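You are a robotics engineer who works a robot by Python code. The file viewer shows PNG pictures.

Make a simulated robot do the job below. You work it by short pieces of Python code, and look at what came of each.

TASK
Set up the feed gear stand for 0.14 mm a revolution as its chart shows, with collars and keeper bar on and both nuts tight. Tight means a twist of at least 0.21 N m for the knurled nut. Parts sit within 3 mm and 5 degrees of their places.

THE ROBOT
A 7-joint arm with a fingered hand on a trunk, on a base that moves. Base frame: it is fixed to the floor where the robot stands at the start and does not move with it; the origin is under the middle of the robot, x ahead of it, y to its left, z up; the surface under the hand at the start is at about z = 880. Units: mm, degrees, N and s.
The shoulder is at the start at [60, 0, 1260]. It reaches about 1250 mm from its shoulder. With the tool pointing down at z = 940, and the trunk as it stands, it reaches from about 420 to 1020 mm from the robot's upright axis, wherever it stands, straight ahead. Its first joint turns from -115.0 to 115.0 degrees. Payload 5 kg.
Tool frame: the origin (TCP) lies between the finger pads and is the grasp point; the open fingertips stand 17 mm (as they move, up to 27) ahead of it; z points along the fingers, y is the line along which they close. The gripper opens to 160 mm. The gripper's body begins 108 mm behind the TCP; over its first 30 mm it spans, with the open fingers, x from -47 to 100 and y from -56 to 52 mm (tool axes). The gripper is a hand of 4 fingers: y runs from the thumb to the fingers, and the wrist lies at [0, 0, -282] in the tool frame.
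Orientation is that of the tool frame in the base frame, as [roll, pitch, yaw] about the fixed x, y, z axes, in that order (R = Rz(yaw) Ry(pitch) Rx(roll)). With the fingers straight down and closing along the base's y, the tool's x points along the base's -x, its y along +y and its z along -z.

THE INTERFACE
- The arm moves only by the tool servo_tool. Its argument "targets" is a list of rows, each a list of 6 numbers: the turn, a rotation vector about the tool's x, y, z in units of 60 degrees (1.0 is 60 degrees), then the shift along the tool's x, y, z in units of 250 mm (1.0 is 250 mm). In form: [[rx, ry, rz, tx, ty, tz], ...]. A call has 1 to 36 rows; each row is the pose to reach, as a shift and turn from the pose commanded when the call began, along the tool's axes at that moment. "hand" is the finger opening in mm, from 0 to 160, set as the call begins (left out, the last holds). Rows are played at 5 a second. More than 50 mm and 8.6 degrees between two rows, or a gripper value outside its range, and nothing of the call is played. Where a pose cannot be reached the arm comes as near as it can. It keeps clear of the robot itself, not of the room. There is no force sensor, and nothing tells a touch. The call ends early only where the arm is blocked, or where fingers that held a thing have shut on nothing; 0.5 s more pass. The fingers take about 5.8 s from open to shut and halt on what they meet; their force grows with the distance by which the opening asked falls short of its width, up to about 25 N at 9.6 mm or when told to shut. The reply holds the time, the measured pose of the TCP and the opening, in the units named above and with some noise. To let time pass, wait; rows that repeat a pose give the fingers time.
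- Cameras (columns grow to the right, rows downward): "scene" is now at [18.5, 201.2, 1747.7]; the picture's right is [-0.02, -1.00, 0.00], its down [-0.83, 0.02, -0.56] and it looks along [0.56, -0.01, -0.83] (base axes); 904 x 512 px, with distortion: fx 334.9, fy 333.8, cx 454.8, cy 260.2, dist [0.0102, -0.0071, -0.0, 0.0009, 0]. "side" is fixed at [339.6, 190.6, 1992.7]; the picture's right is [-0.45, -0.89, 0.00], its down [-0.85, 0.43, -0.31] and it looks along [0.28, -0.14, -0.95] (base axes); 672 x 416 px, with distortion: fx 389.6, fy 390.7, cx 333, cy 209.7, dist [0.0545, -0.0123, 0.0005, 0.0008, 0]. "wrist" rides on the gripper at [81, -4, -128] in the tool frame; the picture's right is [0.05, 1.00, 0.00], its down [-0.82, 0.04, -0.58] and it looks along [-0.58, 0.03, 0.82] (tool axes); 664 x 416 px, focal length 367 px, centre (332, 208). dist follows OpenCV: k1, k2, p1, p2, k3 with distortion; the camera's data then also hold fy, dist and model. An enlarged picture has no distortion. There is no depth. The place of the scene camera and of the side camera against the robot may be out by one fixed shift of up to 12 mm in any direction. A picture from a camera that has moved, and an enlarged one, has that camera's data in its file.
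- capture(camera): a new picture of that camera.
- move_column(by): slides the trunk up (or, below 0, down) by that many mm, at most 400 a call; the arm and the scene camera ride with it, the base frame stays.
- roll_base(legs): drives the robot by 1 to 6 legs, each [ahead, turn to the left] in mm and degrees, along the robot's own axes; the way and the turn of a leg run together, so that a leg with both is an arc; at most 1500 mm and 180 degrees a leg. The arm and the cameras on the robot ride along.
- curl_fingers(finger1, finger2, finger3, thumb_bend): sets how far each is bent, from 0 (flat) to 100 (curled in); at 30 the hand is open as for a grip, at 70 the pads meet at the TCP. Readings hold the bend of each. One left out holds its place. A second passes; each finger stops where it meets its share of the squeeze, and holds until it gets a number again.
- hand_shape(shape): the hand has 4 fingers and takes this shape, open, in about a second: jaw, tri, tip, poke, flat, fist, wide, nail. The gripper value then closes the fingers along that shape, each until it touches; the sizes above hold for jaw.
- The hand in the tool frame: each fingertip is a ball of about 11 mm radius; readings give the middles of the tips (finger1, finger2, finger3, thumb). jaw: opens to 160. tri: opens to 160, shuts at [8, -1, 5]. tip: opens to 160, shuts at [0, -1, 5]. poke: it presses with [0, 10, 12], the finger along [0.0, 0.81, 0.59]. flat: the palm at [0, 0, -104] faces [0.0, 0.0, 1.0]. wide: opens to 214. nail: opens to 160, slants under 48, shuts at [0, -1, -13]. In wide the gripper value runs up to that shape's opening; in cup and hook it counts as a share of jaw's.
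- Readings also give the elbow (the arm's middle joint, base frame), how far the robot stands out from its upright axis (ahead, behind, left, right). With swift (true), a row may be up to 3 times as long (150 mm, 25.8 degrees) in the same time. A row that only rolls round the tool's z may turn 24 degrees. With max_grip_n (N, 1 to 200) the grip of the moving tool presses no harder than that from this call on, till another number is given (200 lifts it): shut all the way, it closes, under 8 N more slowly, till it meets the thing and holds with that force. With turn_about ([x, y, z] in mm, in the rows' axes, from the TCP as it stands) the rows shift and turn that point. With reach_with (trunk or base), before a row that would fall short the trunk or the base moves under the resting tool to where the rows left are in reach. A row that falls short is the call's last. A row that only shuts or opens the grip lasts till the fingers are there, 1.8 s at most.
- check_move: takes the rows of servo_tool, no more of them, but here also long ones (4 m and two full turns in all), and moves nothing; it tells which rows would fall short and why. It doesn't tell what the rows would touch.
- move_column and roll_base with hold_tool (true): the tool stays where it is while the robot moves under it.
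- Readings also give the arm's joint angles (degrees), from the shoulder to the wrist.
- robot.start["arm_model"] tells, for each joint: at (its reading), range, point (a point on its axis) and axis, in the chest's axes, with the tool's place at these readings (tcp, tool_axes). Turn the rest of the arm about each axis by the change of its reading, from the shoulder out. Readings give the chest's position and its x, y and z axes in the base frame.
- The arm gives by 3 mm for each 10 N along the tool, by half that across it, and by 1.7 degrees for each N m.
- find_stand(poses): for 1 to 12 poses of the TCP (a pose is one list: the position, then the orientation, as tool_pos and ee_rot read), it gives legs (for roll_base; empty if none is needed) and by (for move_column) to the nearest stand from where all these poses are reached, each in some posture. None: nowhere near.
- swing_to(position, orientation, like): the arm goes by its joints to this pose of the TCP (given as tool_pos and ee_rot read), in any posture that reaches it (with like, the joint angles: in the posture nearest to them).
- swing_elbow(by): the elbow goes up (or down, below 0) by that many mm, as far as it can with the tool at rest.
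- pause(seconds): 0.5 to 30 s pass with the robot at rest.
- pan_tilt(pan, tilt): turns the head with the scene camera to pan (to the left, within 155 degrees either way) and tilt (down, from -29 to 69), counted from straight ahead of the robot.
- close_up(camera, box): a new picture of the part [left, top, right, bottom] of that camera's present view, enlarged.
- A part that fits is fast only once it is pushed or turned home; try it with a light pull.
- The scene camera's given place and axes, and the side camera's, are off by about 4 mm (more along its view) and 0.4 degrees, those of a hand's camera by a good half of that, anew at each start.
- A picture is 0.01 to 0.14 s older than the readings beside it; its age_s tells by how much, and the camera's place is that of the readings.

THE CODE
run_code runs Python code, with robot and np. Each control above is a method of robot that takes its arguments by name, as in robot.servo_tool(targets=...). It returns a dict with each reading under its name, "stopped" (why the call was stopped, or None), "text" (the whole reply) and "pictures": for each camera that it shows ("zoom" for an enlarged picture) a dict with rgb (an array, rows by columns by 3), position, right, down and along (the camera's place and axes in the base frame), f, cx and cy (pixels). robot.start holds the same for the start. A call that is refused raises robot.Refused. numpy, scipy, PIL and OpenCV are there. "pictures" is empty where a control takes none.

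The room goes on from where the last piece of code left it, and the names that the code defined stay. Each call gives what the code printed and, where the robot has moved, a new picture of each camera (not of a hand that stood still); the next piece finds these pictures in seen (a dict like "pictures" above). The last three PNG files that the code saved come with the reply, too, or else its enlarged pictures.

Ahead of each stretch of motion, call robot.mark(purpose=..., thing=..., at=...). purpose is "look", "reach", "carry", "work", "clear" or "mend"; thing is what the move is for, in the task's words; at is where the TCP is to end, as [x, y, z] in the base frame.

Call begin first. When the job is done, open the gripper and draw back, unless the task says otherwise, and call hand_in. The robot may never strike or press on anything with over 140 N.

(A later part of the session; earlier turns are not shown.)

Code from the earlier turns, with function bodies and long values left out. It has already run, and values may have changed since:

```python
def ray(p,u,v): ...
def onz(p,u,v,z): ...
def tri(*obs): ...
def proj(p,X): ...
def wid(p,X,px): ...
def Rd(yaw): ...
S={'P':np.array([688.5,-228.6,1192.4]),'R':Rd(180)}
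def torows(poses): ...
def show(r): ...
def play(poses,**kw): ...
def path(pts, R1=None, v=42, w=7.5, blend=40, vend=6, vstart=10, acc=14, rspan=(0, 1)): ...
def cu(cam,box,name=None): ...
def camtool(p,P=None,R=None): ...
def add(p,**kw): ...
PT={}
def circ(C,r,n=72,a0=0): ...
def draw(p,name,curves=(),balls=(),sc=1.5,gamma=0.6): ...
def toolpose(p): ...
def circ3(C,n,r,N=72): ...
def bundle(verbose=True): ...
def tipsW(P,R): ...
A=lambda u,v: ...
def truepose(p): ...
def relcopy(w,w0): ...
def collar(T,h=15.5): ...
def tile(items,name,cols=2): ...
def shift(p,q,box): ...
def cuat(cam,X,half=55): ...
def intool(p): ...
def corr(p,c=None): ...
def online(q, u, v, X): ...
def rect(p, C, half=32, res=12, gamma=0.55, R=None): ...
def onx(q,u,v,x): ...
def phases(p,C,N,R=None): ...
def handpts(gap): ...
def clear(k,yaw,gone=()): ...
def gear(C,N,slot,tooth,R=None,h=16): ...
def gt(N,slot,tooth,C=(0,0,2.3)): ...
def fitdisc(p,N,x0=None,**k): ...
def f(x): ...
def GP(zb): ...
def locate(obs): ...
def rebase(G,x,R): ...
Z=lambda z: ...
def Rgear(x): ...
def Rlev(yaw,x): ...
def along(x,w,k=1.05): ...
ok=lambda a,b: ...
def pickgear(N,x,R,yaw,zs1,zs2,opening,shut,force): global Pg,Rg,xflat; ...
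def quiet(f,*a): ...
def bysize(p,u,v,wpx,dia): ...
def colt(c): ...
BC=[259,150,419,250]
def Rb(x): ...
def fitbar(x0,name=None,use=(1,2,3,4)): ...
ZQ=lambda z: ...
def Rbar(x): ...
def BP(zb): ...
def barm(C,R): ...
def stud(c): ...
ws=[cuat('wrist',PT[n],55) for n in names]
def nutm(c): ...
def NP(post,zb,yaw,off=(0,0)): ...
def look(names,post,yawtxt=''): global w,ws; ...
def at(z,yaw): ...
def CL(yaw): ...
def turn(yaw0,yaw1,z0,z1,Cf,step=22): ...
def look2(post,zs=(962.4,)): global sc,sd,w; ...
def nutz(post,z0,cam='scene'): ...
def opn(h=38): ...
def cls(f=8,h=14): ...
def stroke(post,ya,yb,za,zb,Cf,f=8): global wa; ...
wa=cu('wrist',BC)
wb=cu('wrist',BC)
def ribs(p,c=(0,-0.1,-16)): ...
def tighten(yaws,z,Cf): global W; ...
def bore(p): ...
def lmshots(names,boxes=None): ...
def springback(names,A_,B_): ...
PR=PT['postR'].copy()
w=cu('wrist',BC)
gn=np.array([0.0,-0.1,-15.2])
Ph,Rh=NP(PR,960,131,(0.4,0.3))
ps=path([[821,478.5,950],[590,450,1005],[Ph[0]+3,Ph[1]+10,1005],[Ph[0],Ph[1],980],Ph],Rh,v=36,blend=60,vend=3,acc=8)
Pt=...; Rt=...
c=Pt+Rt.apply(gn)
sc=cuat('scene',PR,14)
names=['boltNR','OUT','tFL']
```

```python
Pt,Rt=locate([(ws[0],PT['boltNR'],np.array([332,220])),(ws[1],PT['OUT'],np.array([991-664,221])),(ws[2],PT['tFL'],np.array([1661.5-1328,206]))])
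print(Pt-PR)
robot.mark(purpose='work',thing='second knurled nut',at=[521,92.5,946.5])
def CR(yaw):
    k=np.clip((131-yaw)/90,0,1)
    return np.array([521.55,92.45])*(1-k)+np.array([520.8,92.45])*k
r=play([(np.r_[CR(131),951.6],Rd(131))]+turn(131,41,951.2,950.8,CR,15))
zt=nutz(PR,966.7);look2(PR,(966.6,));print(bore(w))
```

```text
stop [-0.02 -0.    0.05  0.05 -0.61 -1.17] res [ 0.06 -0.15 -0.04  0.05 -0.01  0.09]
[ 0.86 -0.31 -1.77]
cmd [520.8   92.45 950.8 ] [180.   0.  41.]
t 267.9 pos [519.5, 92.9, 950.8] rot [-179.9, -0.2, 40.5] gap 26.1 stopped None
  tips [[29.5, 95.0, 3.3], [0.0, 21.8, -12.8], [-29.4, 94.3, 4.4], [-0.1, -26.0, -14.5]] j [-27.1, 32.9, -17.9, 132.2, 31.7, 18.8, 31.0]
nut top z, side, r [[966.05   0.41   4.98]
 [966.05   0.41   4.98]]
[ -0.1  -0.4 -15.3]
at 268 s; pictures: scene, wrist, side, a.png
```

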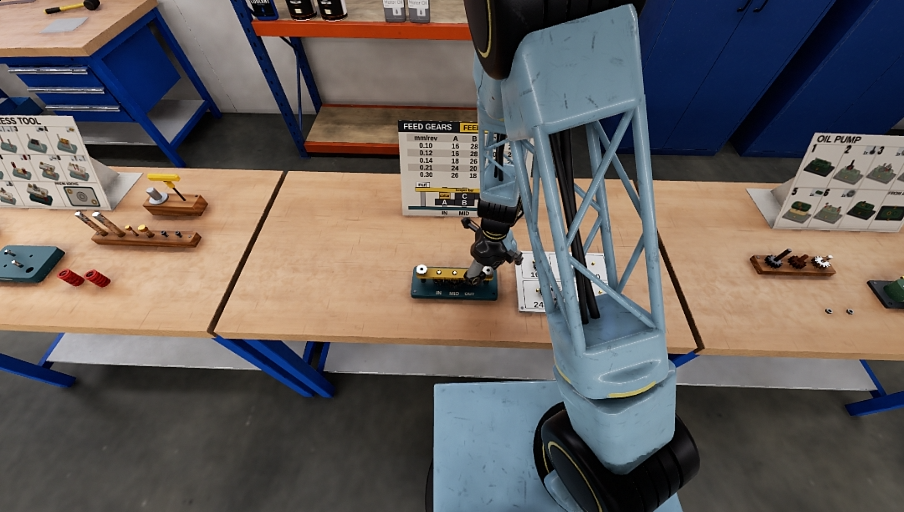

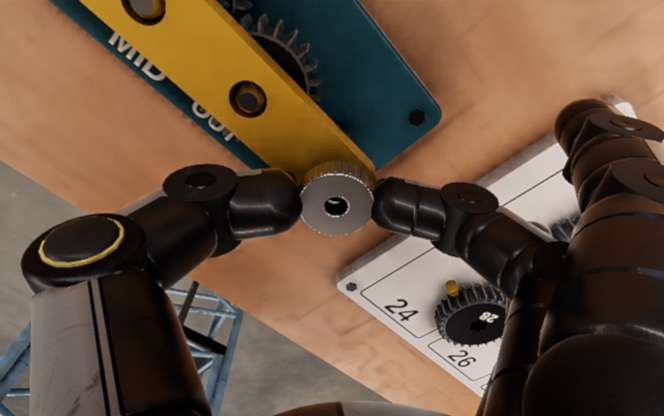

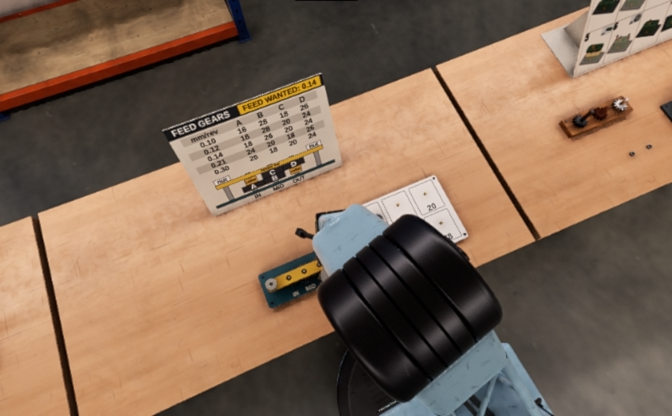

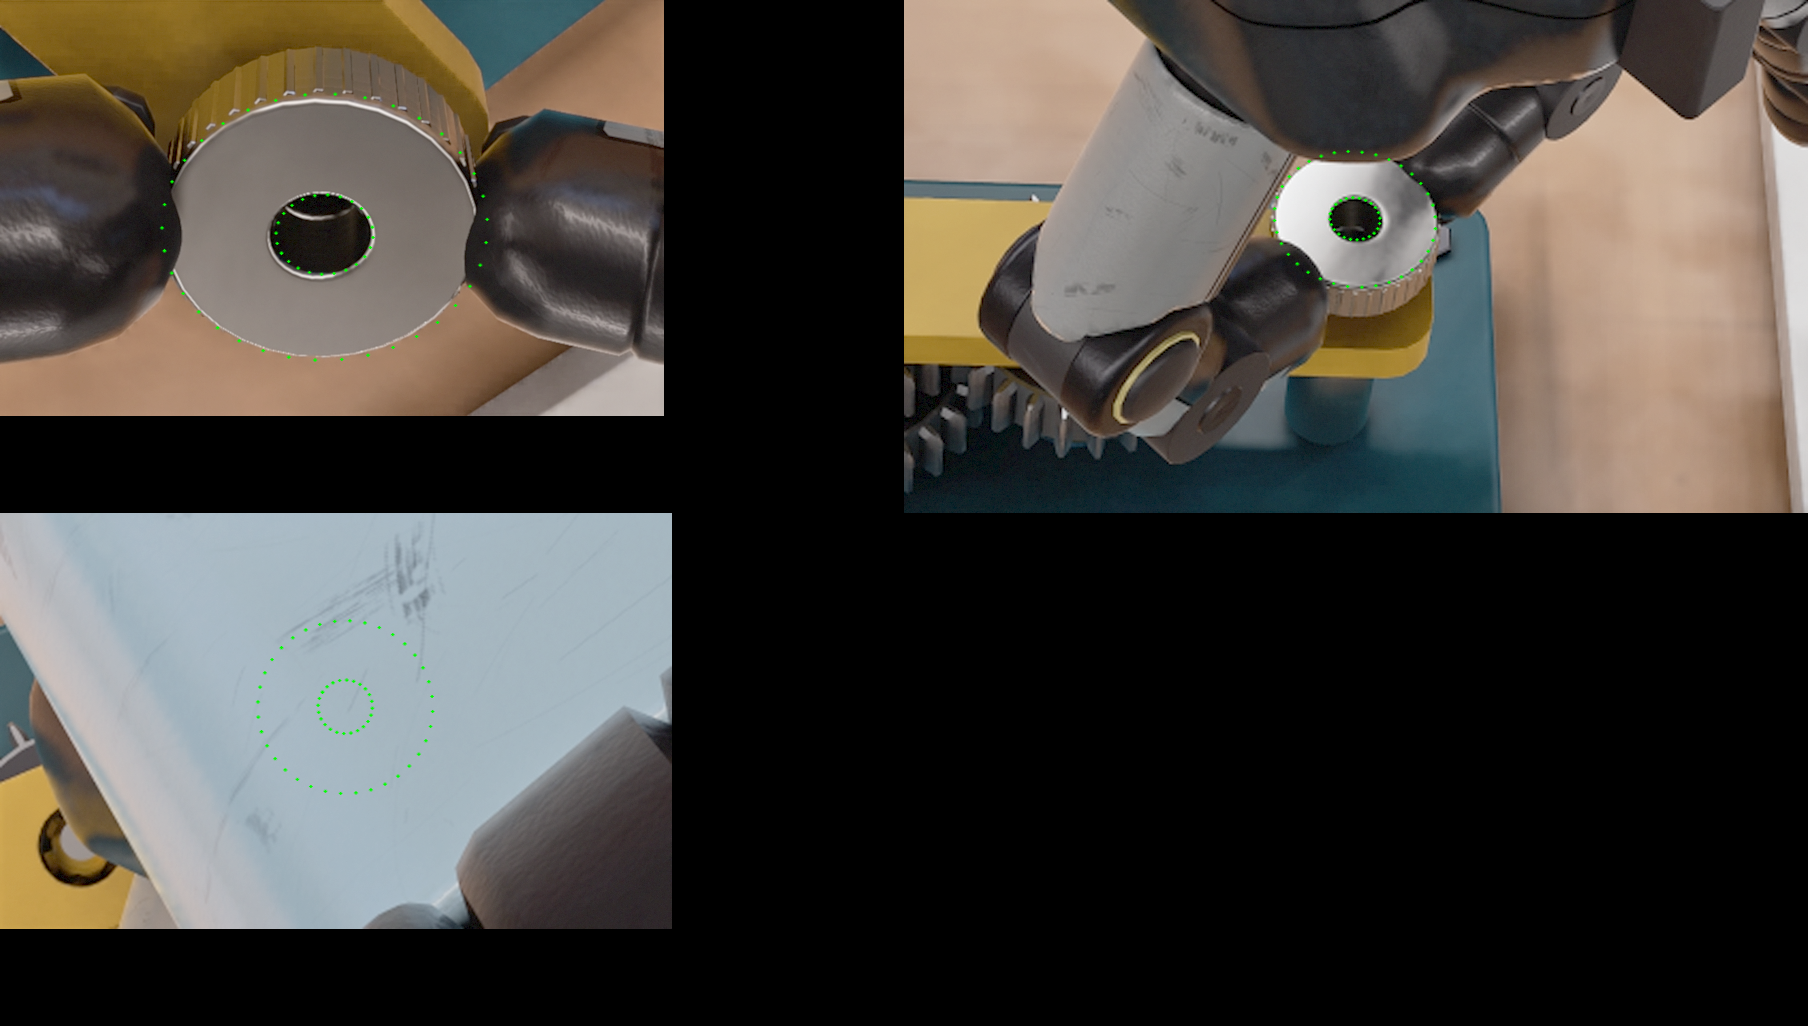

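```python
r=play(turn(41,-128,950.8,949.9,CR,22))
zt=nutz(PR,965.7);look2(PR,(965.7,));print(bore(w));print(r['text'])
```

```text
cmd [520.8   92.45 949.9 ] [ 180.    0. -128.]
t 270.0 pos [519.7, 93.5, 950.9] rot [-179.8, 0.3, -128.1] gap 26.1 stopped None
  tips [[29.5, 95.0, 3.3], [0.0, 23.2, -11.7], [-29.4, 94.3, 4.4], [-0.1, -26.0, -14.5]] j [-56.8, 46.6, -53.5, 132.2, 70.0, 38.4, 167.2]
nut top z, side, r [[970.35  -4.34   0.78]
 [970.2   -4.36   0.76]]
[ -0.2   0.3 -15.3]
time: 270.0
tool_pos: [519.7, 93.5, 950.9]
ee_rot: [-179.8, 0.3, -128.1]
finger_gap: 26.1
shape: nail
bend: [27.0, 69.0, 27.0, 54.0]
fingertips: [[29.5, 95.0, 3.3], [0.0, 23.2, -11.7], [-29.4, 94.3, 4.4], [-0.1, -26.0, -14.5]]
joint angles: [-56.8, 46.6, -53.5, 132.2, 70.0, 38.4, 167.2]
elbow: [296.2, 298.6, 1579.6]
joints allow a turn about the tool's z of: [10.0, -360.0]
trunk travel left (down, up): [-614.0, 376.0]
robot x, y, heading: [-1.3, -1.9, -0.0]
stands out: [601.0, 310.0, 392.0, 350.0]
chest position: [0.0, -0.6, 1259.1]
chest axes: [[1.0, 0.0, 0.0001], [0.0, 1.0, -0.0001], [-0.0001, 0.0001, 1.0]]
head pan, tilt: [-1.4, 56.1]
at 270 s; pictures: scene, wrist, side, a.png
```

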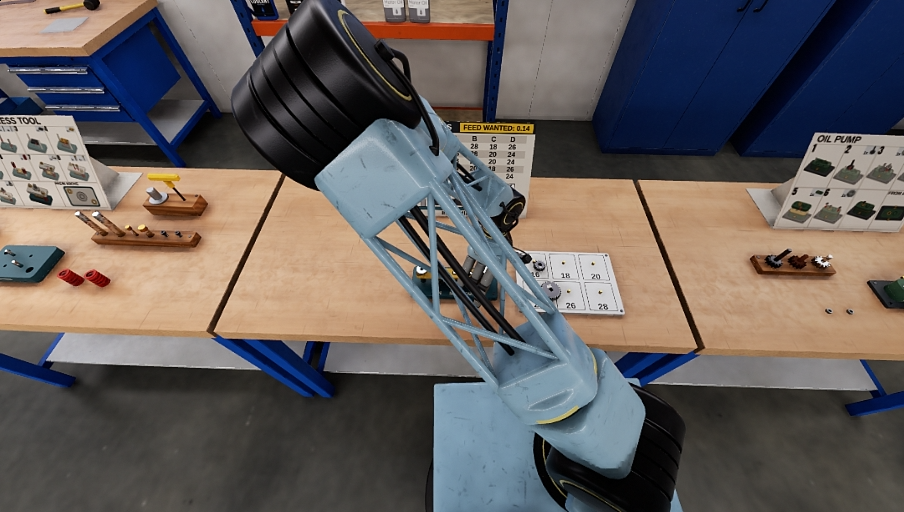

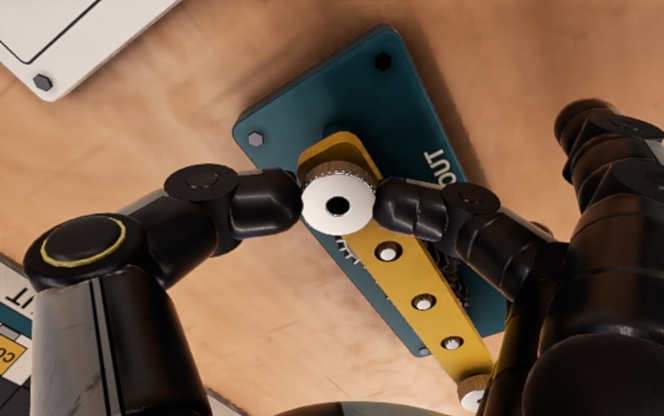

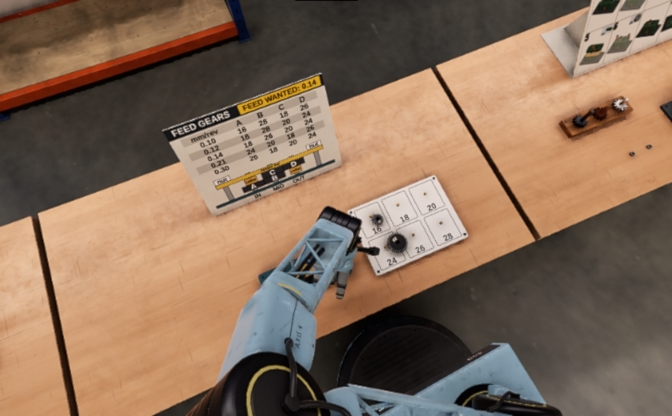

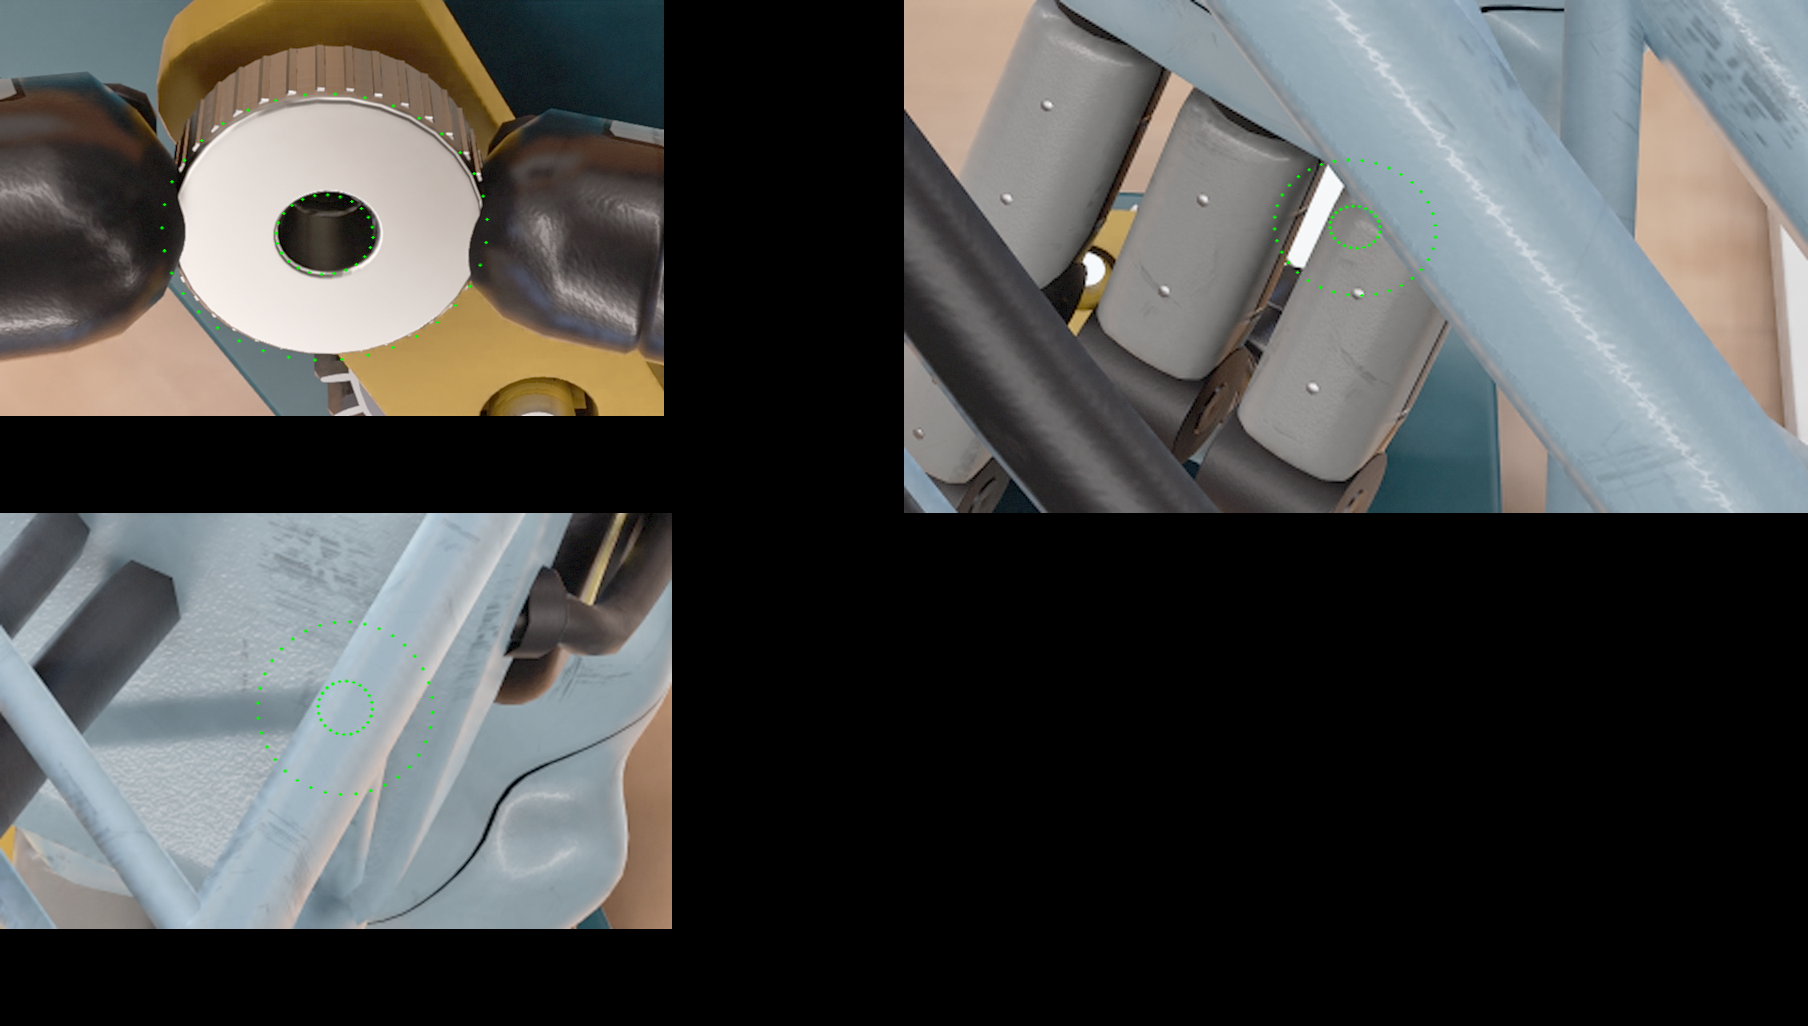

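```python
def strokeR(za,zb,zexp,f=8):
    global wa,wb,zt
    r=opn();assert r['finger_gap']>=33
    r=play(turn(-128,135,S['P'][2],za,CR,23.5));assert not r['stopped']
    zt=nutz(PR,zexp);c=bore(cu('wrist',BC));print('free',c)
    assert abs(zt-zexp)<1.0 and np.hypot(*c[:2])<2
    r=cls(f);wa=cu('wrist',BC)
    r=play(turn(135,-128,za,zb,CR,23.5));assert not r['stopped']
    wb=cu('wrist',BC);print([(bore(a),ribs(a)) for a in(wa,wb)])
    tile([(intool(a),(),()) for a in(wa,wb)],'a.png')
strokeR(950.2,949.2,965.6)
```

```text
cmd [520.8   92.45 949.9 ] [ 180.    0. -128.]
t 271.5 pos [520.9, 92.7, 950.3] rot [179.8, -0.1, -127.9] gap 37.6 stopped None
  tips [[30.1, 115.7, -6.5], [-0.5, 29.5, -13.1], [-29.3, 114.1, -7.4], [0.7, -31.5, -13.6]] j [-56.5, 46.8, -53.5, 131.9, 69.4, 38.9, 167.5]
cmd [521.55  92.45 950.2 ] [180.   0. 135.]
t 274.7 pos [521.1, 94.2, 949.3] rot [-179.7, 0.2, 135.3] gap 37.6 stopped None
  tips [[30.4, 124.4, -15.1], [-0.5, 29.5, -13.1], [-29.4, 125.0, -15.4], [0.7, -31.5, -13.6]] j [-10.1, 31.7, 1.7, 131.8, -4.0, 16.7, -29.9]
nut top z, side, r [[965.5    0.14   5.03]
 [965.5    0.14   5.03]]
free [  1.   -0.8 -15.3]
cmd [521.55  92.45 950.2 ] [180.   0. 135.]
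t 275.8 pos [520.8, 94.1, 949.0] rot [-179.8, 0.0, 134.9] gap 27.1 stopped None
  tips [[29.8, 113.2, -6.9], [-0.6, 22.1, -12.9], [-30.3, 113.3, -7.0], [0.3, -26.8, -14.9]] j [-10.1, 31.8, 1.6, 131.7, -3.8, 16.6, -29.7]
cmd [520.8   92.45 949.2 ] [ 180.    0. -128.]
t 279.0 pos [518.9, 93.4, 950.9] rot [-179.8, 0.2, -128.1] gap 25.9 stopped None
  tips [[30.3, 96.8, 3.7], [0.2, 23.6, -11.9], [-30.0, 93.9, 5.8], [0.3, -24.1, -15.3]] j [-57.0, 47.1, -53.8, 132.2, 70.4, 38.8, 166.9]
[(array([  0.7,  -0.7, -15.3]), (4.73, 0.54)), (array([ -0.4,   0.9, -15.3]), (-3.09, 0.38))]
at 279 s; pictures: scene, wrist, side, a.png
```

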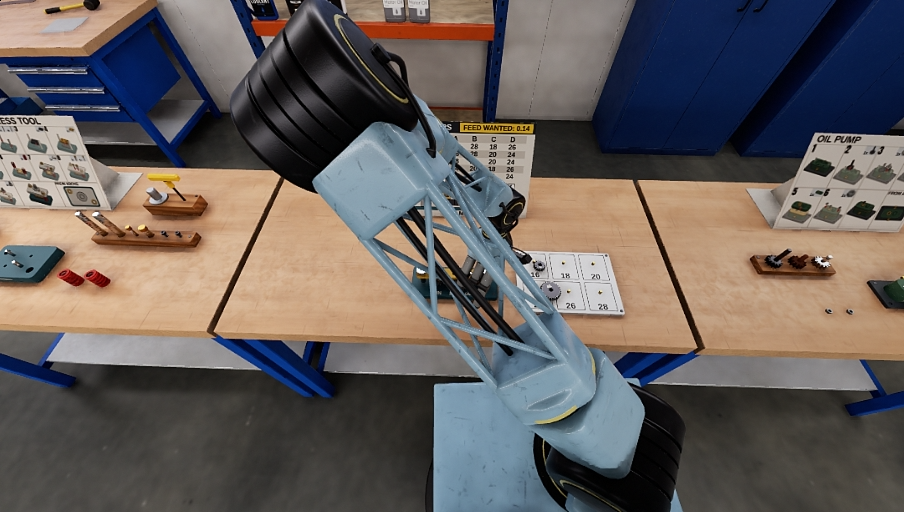

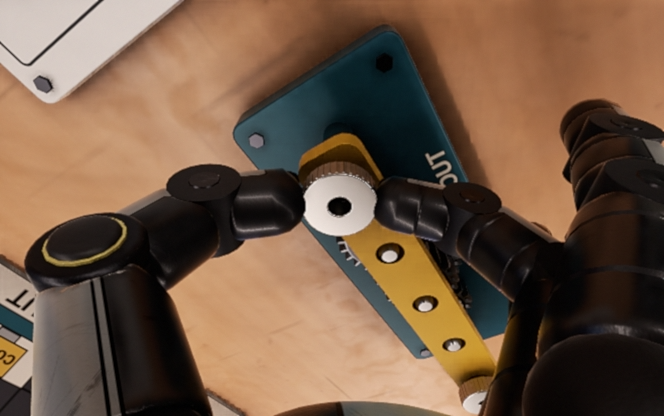

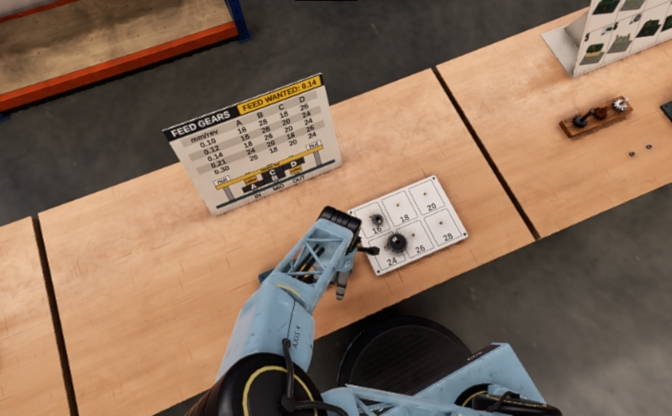

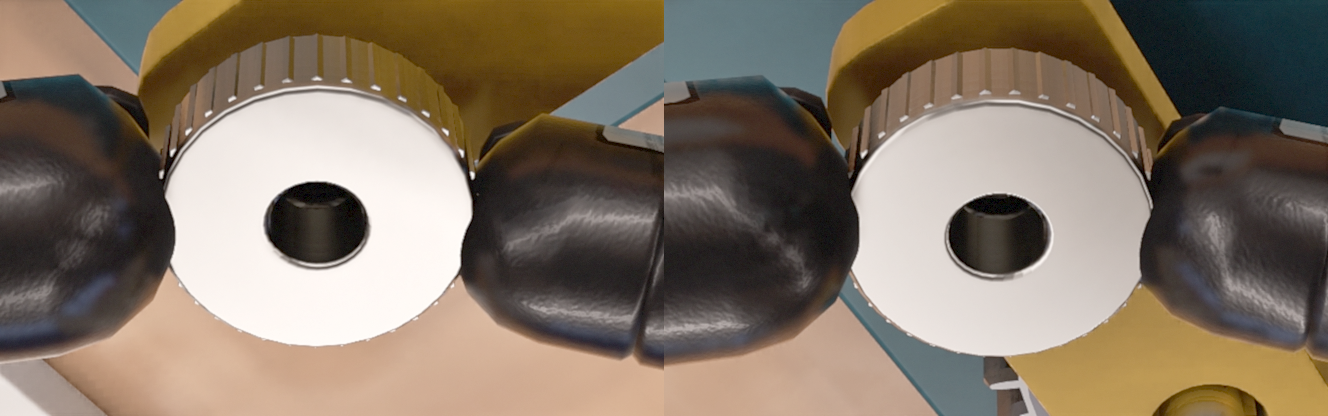

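```python
def CR(yaw): return np.array([520.6,92.7])
strokeR(949.3,948.3,964.6)
strokeR(948.4,947.5,963.7)
strokeR(947.7,947.0,962.8)
```

```text
cmd [520.8   92.45 949.2 ] [ 180.    0. -128.]
t 280.7 pos [519.0, 92.9, 950.7] rot [-179.7, 0.2, -127.9] gap 38.0 stopped None
  tips [[29.0, 122.2, -11.8], [-0.4, 30.2, -10.5], [-29.1, 122.8, -13.5], [0.6, -31.6, -13.7]] j [-56.9, 47.1, -53.8, 132.1, 70.3, 38.8, 166.6]
cmd [520.6  92.7 949.3] [180.   0. 135.]
t 283.9 pos [519.2, 93.2, 951.1] rot [179.9, 0.0, 135.1] gap 38.1 stopped None
  tips [[29.4, 123.3, -15.0], [-0.4, 30.2, -10.5], [-30.1, 124.2, -14.5], [0.6, -31.6, -13.7]] j [-10.4, 31.5, 1.2, 132.1, -2.1, 16.2, -31.8]
nut top z, side, r [[964.55   0.18   5.01]
 [964.55   0.18   5.01]]
free [  0.8   0.5 -15.3]
cmd [520.6  92.7 949.3] [180.   0. 135.]
t 285.0 pos [519.9, 93.3, 949.0] rot [179.9, 0.1, 134.8] gap 26.8 stopped None
  tips [[29.9, 114.9, -6.2], [0.4, 23.1, -13.1], [-30.5, 115.0, -7.2], [0.3, -25.8, -14.5]] j [-10.6, 31.7, 1.0, 132.1, -2.0, 16.1, -31.5]
cmd [520.6  92.7 948.3] [ 180.    0. -128.]
t 288.2 pos [519.9, 94.4, 949.1] rot [-179.9, 0.3, -128.4] gap 25.6 stopped None
  tips [[29.6, 94.5, 3.6], [0.0, 22.7, -12.3], [-30.9, 95.1, 3.4], [0.5, -24.4, -13.9]] j [-57.2, 47.5, -54.0, 132.2, 71.3, 39.1, 166.5]
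[(array([ -0.7,  -0.1, -15.3]), (-4.46, 0.54)), (array([ -0.7,   0.4, -15.3]), (4.52, 0.53))]
cmd [520.6  92.7 948.3] [ 180.    0. -128.]
t 289.7 pos [520.3, 94.3, 948.9] rot [-179.8, 0.2, -128.0] gap 37.3 stopped None
  tips [[30.1, 123.1, -13.6], [-0.3, 28.1, -11.7], [-30.0, 123.4, -14.3], [0.2, -31.6, -13.3]] j [-57.1, 47.5, -54.0, 132.2, 71.0, 39.1, 166.3]
cmd [520.6  92.7 948.4] [180.   0. 135.]
t 292.8 pos [520.3, 94.2, 948.9] rot [-179.9, 0.2, 135.3] gap 37.8 stopped None
  tips [[29.5, 125.1, -15.7], [-0.3, 28.1, -11.7], [-30.1, 123.9, -15.2], [0.2, -31.6, -13.3]] j [-11.5, 31.9, 0.2, 132.0, -1.1, 16.0, -32.7]
nut top z, side, r [[963.75   0.12   5.  ]
 [963.75   0.12   5.01]]
free [ -0.5   0.2 -15.3]
cmd [520.6  92.7 948.4] [180.   0. 135.]
t 293.9 pos [521.4, 94.4, 947.9] rot [-179.9, 0.2, 134.8] gap 26.4 stopped None
  tips [[30.3, 114.1, -6.4], [-0.6, 22.6, -12.0], [-29.6, 113.5, -6.8], [-0.8, -26.1, -14.7]] j [-11.5, 31.9, 0.1, 132.0, -0.9, 16.1, -32.4]
cmd [520.6  92.7 947.5] [ 180.    0. -128.]
t 297.1 pos [520.0, 94.8, 946.9] rot [179.9, 0.2, -128.2] gap 25.0 stopped None
  tips [[29.5, 99.3, 3.2], [-0.6, 22.6, -12.0], [-29.7, 94.2, 4.8], [-0.8, -26.1, -14.7]] j [-57.2, 47.8, -54.0, 132.1, 71.3, 39.3, 166.3]
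[(array([ -0.8,  -0.2, -15.3]), (4.12, 0.36)), (array([ -0.6,   0. , -15.3]), (2.28, 0.43))]
cmd [520.6  92.7 947.5] [ 180.    0. -128.]
t 298.8 pos [520.2, 94.5, 946.6] rot [-180.0, 0.2, -127.9] gap 37.5 stopped None
  tips [[30.4, 116.0, -7.9], [0.3, 29.3, -11.7], [-30.5, 123.7, -14.1], [-0.2, -31.7, -13.8]] j [-57.1, 47.8, -53.9, 132.1, 71.2, 39.3, 166.0]
cmd [520.6  92.7 947.7] [180.   0. 135.]
t 302.0 pos [520.0, 93.5, 947.2] rot [179.9, 0.2, 135.4] gap 37.5 stopped None
  tips [[30.1, 125.3, -14.8], [0.3, 29.3, -11.7], [-30.2, 123.9, -15.4], [-0.2, -31.7, -13.8]] j [-12.0, 32.0, -0.5, 132.0, 0.5, 16.0, -34.2]
nut top z, side, r [[962.85   0.42   5.01]
 [962.85   0.42   5.01]]
free [ -0.4   0.1 -15.3]
cmd [520.6  92.7 947.7] [180.   0. 135.]
t 303.1 pos [519.3, 94.6, 946.2] rot [-179.9, 0.1, 135.1] gap 27.0 stopped None
  tips [[30.0, 113.8, -6.7], [-0.3, 22.6, -12.1], [-30.3, 115.0, -6.6], [-0.4, -25.1, -14.6]] j [-12.0, 32.0, -0.5, 132.0, 0.6, 16.0, -34.1]
cmd [520.6  92.7 947. ] [ 180.    0. -128.]
t 306.2 pos [520.2, 92.9, 947.6] rot [-180.0, 0.0, -128.1] gap 24.6 stopped None
  tips [[29.9, 94.9, 4.6], [-0.6, 23.2, -11.7], [-31.0, 95.7, 4.7], [0.0, -25.2, -14.5]] j [-57.3, 47.9, -54.2, 132.1, 71.2, 39.5, 166.3]
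[(array([ -0.8,   0.1, -15.3]), (-3.93, 0.53)), (array([ -0.5,   0.3, -15.3]), (3.25, 0.42))]
at 306 s; pictures: scene, wrist, side, a.png
```

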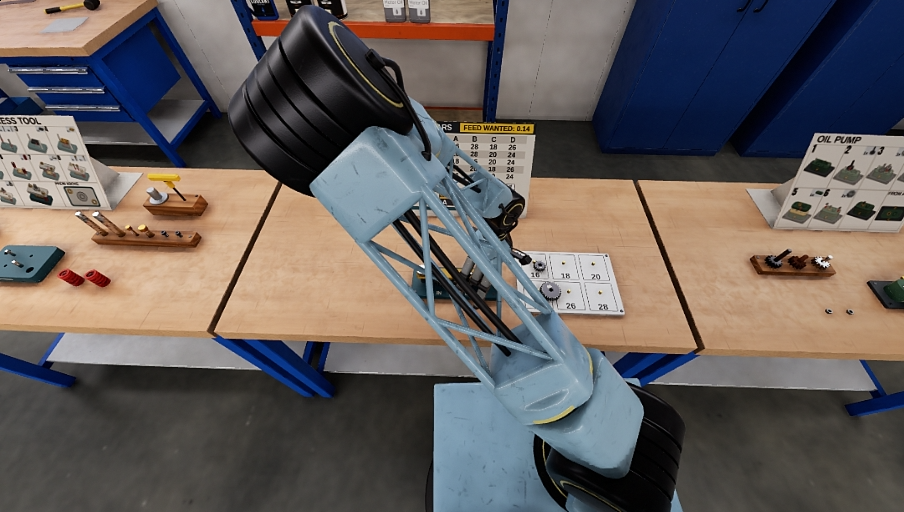

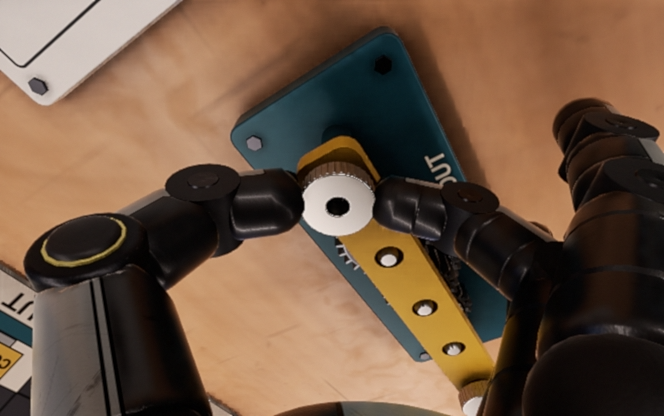

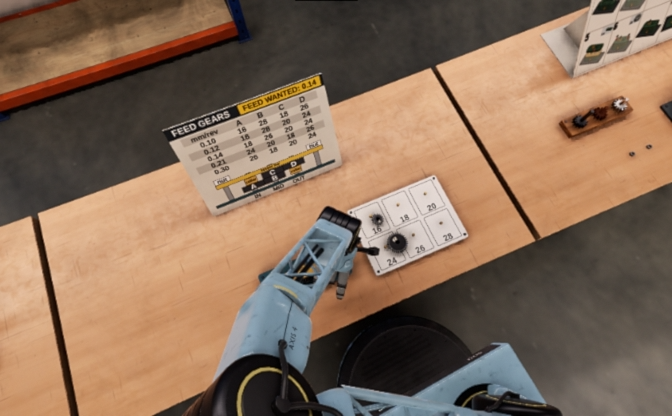

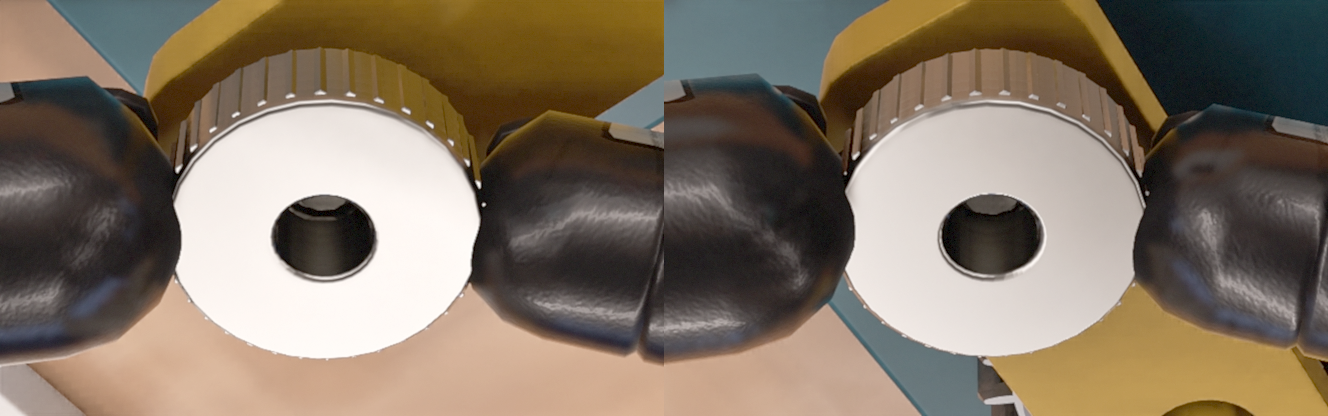

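```python
def CR(yaw): return np.array([520.8,92.5])
r=opn();assert r['finger_gap']>=33
r=play(turn(-128,135,S['P'][2],946.6,CR,23.5))
zt=nutz(PR,961.9)
r=cls(25,10)
names=['boltNR','OUT','MID','tFL','tNL']
A_,bx=lmshots(names);wa=cu('wrist',BC)
P0=S['P'].copy()
r=play([(P0+[0,0,z],Rd(135)) for z in (2,4,6)])
B_,_=lmshots(names,bx);wb=cu('wrist',BC)
e=springback(names,A_,B_)
tile([(intool(a),(),()) for a in(wa,wb)],'a.png')
```

```text
cmd [520.6  92.7 947. ] [ 180.    0. -128.]
t 307.9 pos [520.0, 93.1, 947.2] rot [-179.9, 0.1, -128.0] gap 39.0 stopped None
  tips [[29.6, 120.9, -11.4], [0.0, 30.7, -12.6], [-30.0, 119.8, -10.6], [0.0, -32.5, -14.0]] j [-57.2, 47.9, -54.2, 132.1, 71.1, 39.5, 166.2]
cmd [520.8  92.5 946.6] [180.   0. 135.]
t 311.1 pos [520.2, 92.5, 946.4] rot [-179.9, 0.4, 135.5] gap 39.3 stopped None
  tips [[29.6, 119.1, -10.1], [0.0, 30.7, -12.6], [-29.8, 125.0, -14.8], [0.0, -32.5, -14.0]] j [-12.7, 32.0, -1.2, 132.2, 1.2, 15.6, -35.1]
nut top z, side, r [[961.95   0.33   5.02]
 [961.95   0.33   5.02]]
cmd [520.8  92.5 946.6] [180.   0. 135.]
t 312.4 pos [520.7, 93.9, 945.1] rot [179.9, 0.4, 135.1] gap 24.5 stopped None
  tips [[29.7, 111.9, -3.7], [-0.1, 22.2, -12.3], [-30.8, 113.2, -6.1], [0.0, -24.8, -14.4]] j [-12.6, 32.1, -1.2, 132.0, 1.4, 15.7, -35.0]
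cmd [520.8  92.5 952.6] [180.   0. 135.]
t 313.5 pos [521.9, 93.5, 950.0] rot [-180.0, 0.3, 135.1] gap 22.1 stopped None
  tips [[29.9, 95.4, 3.6], [-0.2, 21.6, -12.2], [-29.6, 95.3, 4.1], [0.0, -25.1, -13.9]] j [-12.6, 31.5, -1.2, 132.1, 1.3, 16.2, -34.9]
boltNR [ 10.3 -20.3] 0.97
OUT [-17.3 -30.6] 0.94
MID [-42.9 -19. ] 0.97
tFL [  2. -29.] 1.0
tNL [ 27.7 -21.6] 1.0
tool moved: turn [0.03 0.03 0.03] shift [-0.07 -0.02 -4.69] rms 0.2
at 313 s; pictures: scene, wrist, side, a.png
```

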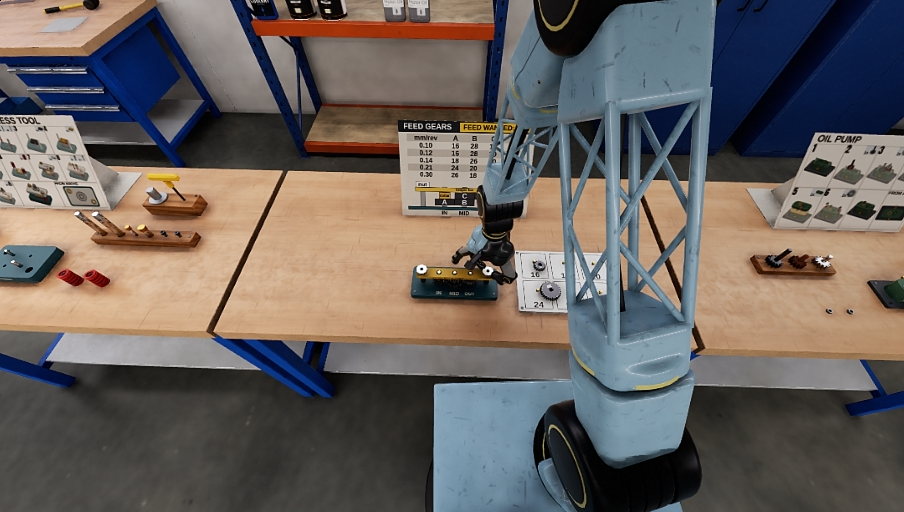

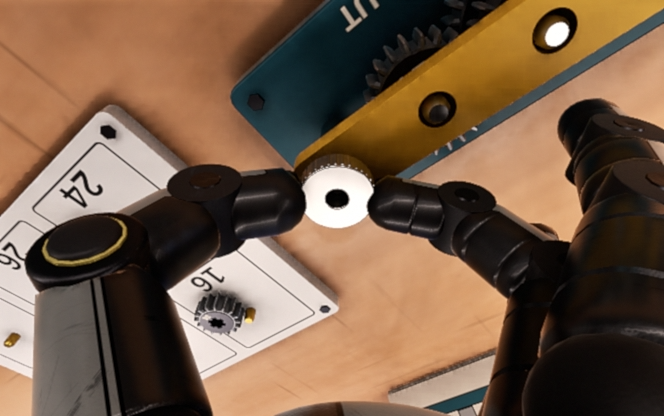

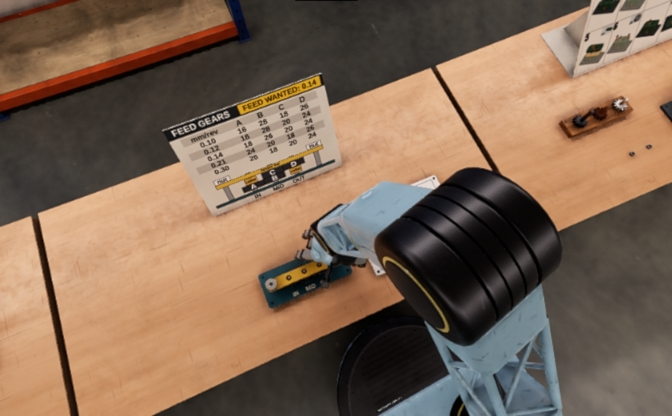

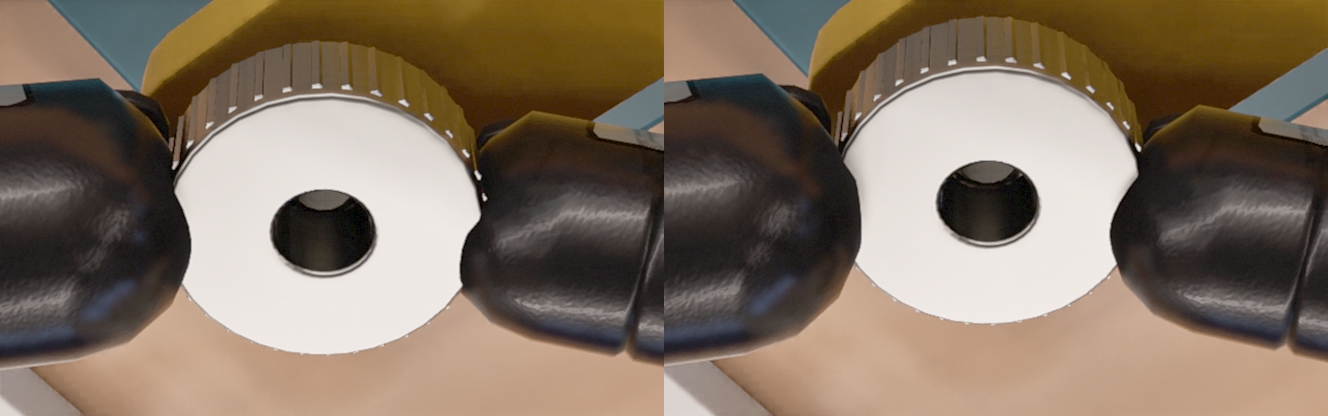

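```python
sc0=cuat('scene',PR,14)
r=play([(P0+[0,0,z],Rd(135)) for z in (4,2,0)])
C_,_=lmshots(names,bx);wc=cu('wrist',BC)
e=springback(names,A_,C_)
tile([(intool(a),(),()) for a in(wb,wc)]+[(sc0,(),()),(cuat('scene',PR,14),(),())],'a.png')
```

```text
cmd [520.8  92.5 946.6] [180.   0. 135.]
t 314.3 pos [521.4, 93.2, 948.6] rot [180.0, 0.5, 135.2] gap 23.4 stopped None
  tips [[30.4, 94.5, 3.0], [-0.2, 21.6, -12.2], [-30.3, 94.5, 4.0], [0.2, -23.5, -15.2]] j [-12.6, 31.7, -1.3, 132.0, 1.3, 16.1, -34.9]
boltNR [ 12.4 -19.7] 0.98
OUT [ -8.6 -27.8] 0.98
MID [-27.4 -19.9] 0.98
tFL [  4.3 -26. ] 1.0
tNL [ 25.9 -20.6] 1.0
tool moved: turn [ 0.06 -0.03  0.04] shift [-0.28 -0.31 -3.82] rms 0.02
at 314 s; pictures: scene, wrist, side, a.png
```

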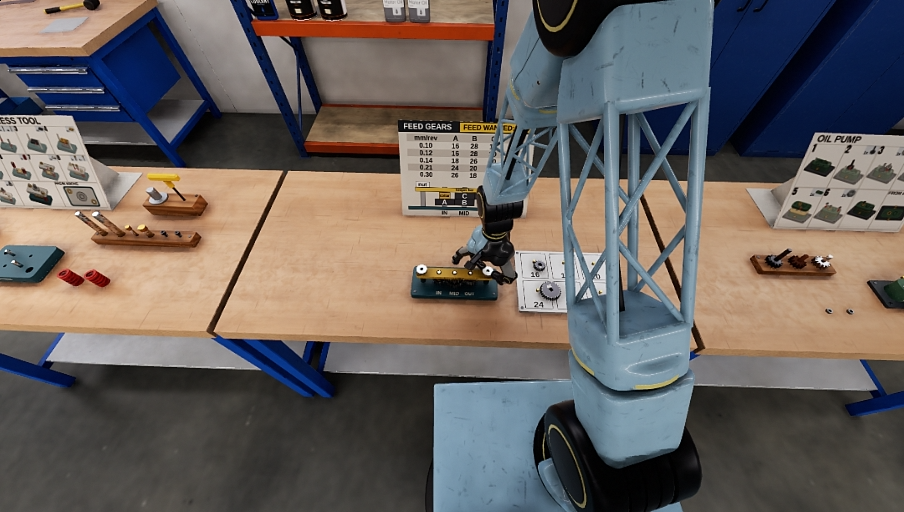

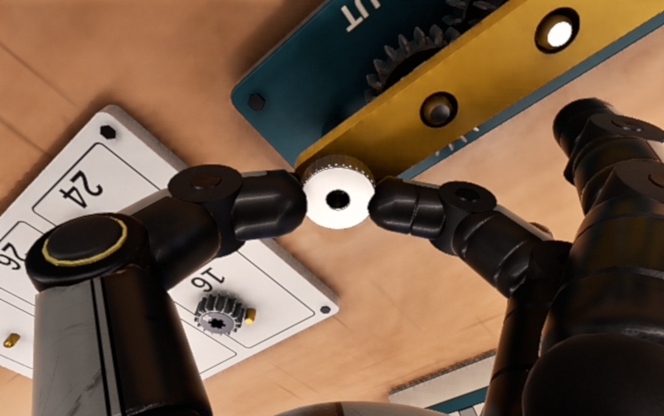

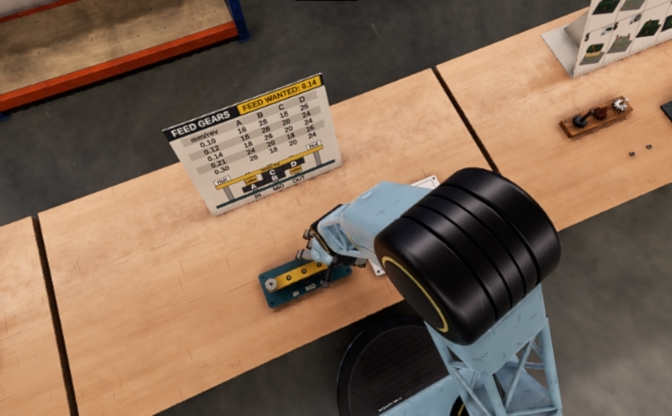

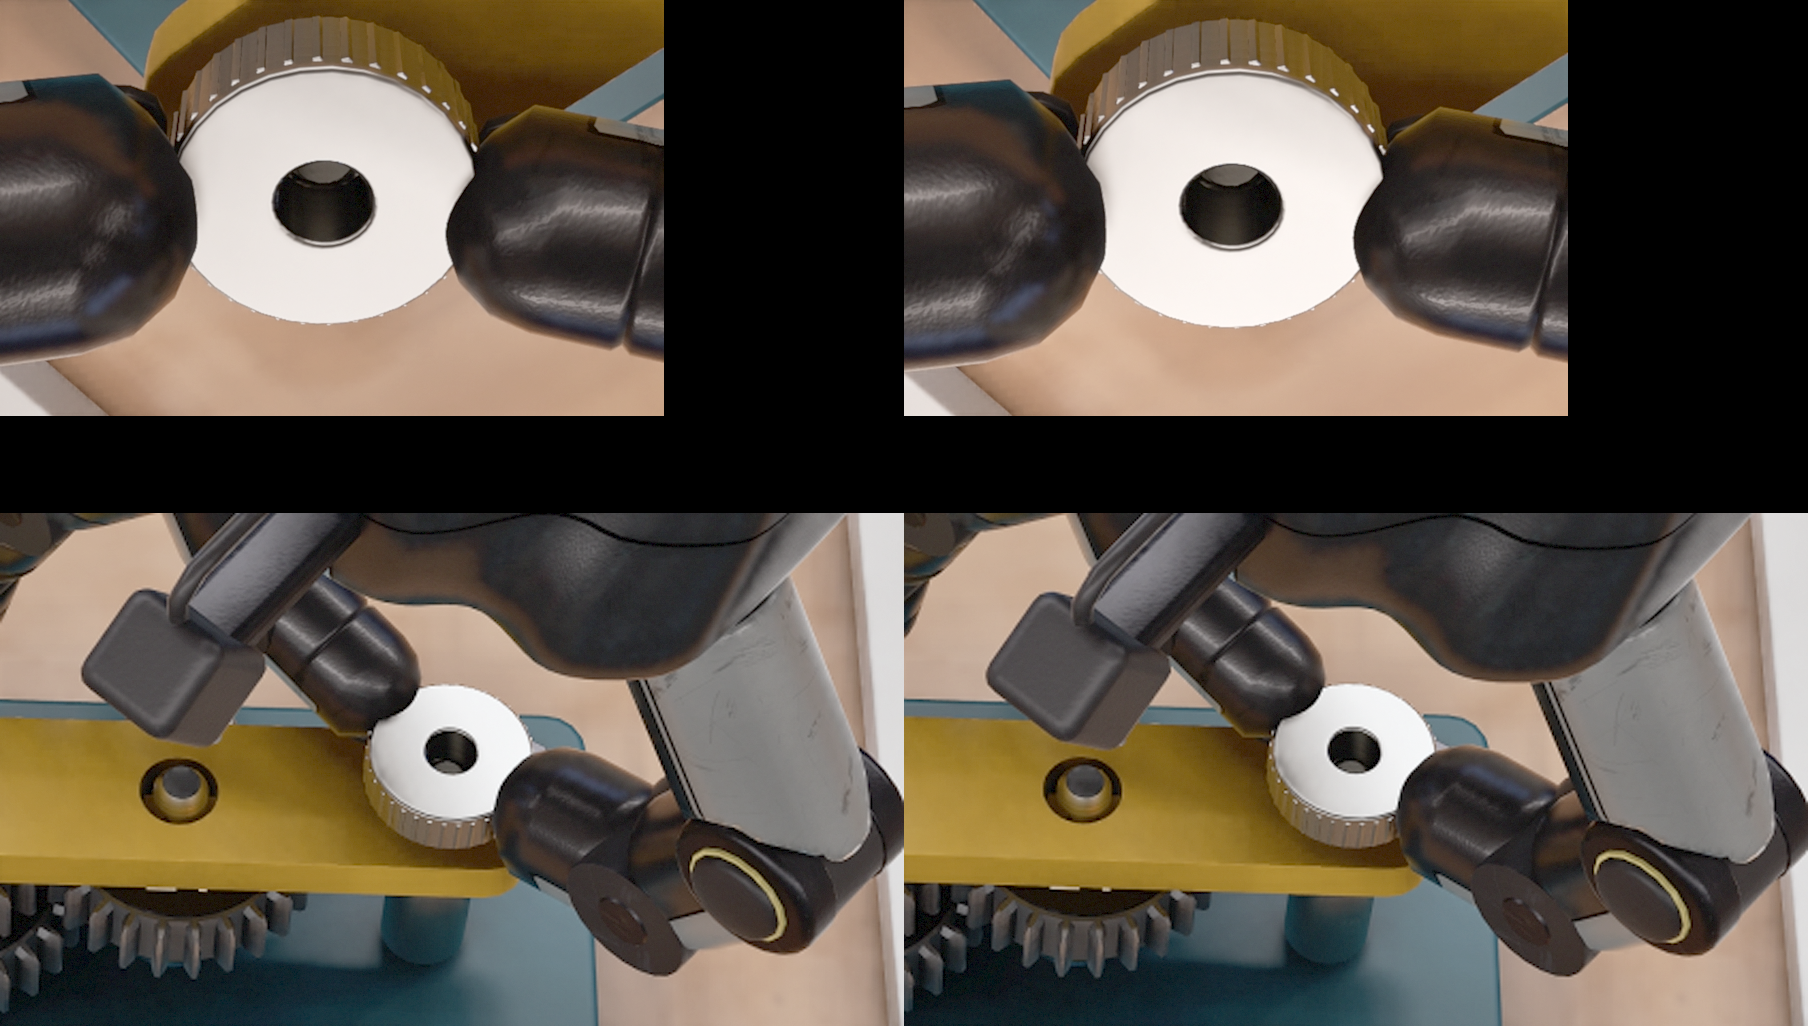

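```python
def state():
    p=cu('wrist',BC);c=bore(p);ph=ribs(p,c);yw=toolpose(p)[1].as_euler('xyz',degrees=True)[2]
    print('   bore',c[:2].round(1),'ribs',ph,'yaw',round(yw,2),'nut angle mod 10',round((ph[0]-yw)%10,2));return p,c,ph[0]
p,c0,ph=state();W=[p]
yaws=[135,30,-5,-40,-75,-110]
for y0,y1 in zip(yaws[:-1],yaws[1:]):
    r=play(turn(y0,y1,S['P'][2],946.0,CR,18));p,c,p2=state();W.append(p)
    if r['stopped'] or abs((p2-ph+5)%10-5)>1.8 or r['finger_gap']<19 or np.linalg.norm(c-c0)>1.3: break
    ph=p2;c0=c
tile([(intool(a),(),()) for a in W],'a.png',3)
```

```text
bore [2.8 0.1] ribs (-4.55, 0.43) yaw 135.24 nut angle mod 10 0.21
cmd [520.8  92.5 946. ] [180.   0.  30.]
t 316.0 pos [517.8, 92.4, 948.4] rot [-180.0, 0.2, 30.0] gap 24.0 stopped None
  tips [[30.3, 94.9, 3.9], [-0.2, 21.6, -12.2], [-30.3, 94.5, 4.0], [0.2, -23.5, -15.2]] j [-32.3, 34.2, -23.8, 132.2, 40.3, 20.7, 33.8]
   bore [ 2.8 -0.1] ribs (4.56, 0.35) yaw 29.89 nut angle mod 10 4.67
cmd [520.8  92.5 946. ] [180.   0.  -5.]
t 316.9 pos [517.3, 92.7, 947.6] rot [-179.7, 0.2, -5.0] gap 24.0 stopped None
  tips [[30.3, 94.9, 3.9], [0.0, 20.8, -12.8], [-30.3, 94.5, 4.0], [0.1, -25.0, -14.4]] j [-39.1, 36.3, -31.9, 132.2, 50.7, 24.4, 59.4]
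   bore [ 2.3 -0.2] ribs (4.89, 0.37) yaw -5.04 nut angle mod 10 9.93
cmd [520.8  92.5 946. ] [180.   0. -40.]
t 318.0 pos [517.1, 95.0, 947.7] rot [180.0, 0.1, -39.9] gap 24.2 stopped None
  tips [[30.3, 94.9, 3.9], [0.0, 20.8, -12.8], [-30.3, 94.5, 4.0], [0.1, -24.6, -16.1]] j [-46.5, 39.5, -40.4, 132.2, 59.2, 28.8, 87.4]
   bore [ 2.2 -0.3] ribs (3.44, 0.4) yaw -39.94 nut angle mod 10 3.38
cmd [520.8  92.5 946. ] [180.   0. -75.]
t 318.9 pos [520.0, 95.5, 948.6] rot [-179.9, 0.1, -74.7] gap 23.9 stopped None
  tips [[30.3, 94.9, 3.9], [0.0, 20.8, -12.8], [-30.3, 94.5, 4.0], [0.1, -25.3, -15.1]] j [-51.4, 42.5, -46.5, 132.2, 64.9, 33.0, 117.5]
   bore [ 2.4 -0.2] ribs (-1.33, 0.3) yaw -74.8 nut angle mod 10 3.47
at 319 s; pictures: scene, wrist, side, a.png
```

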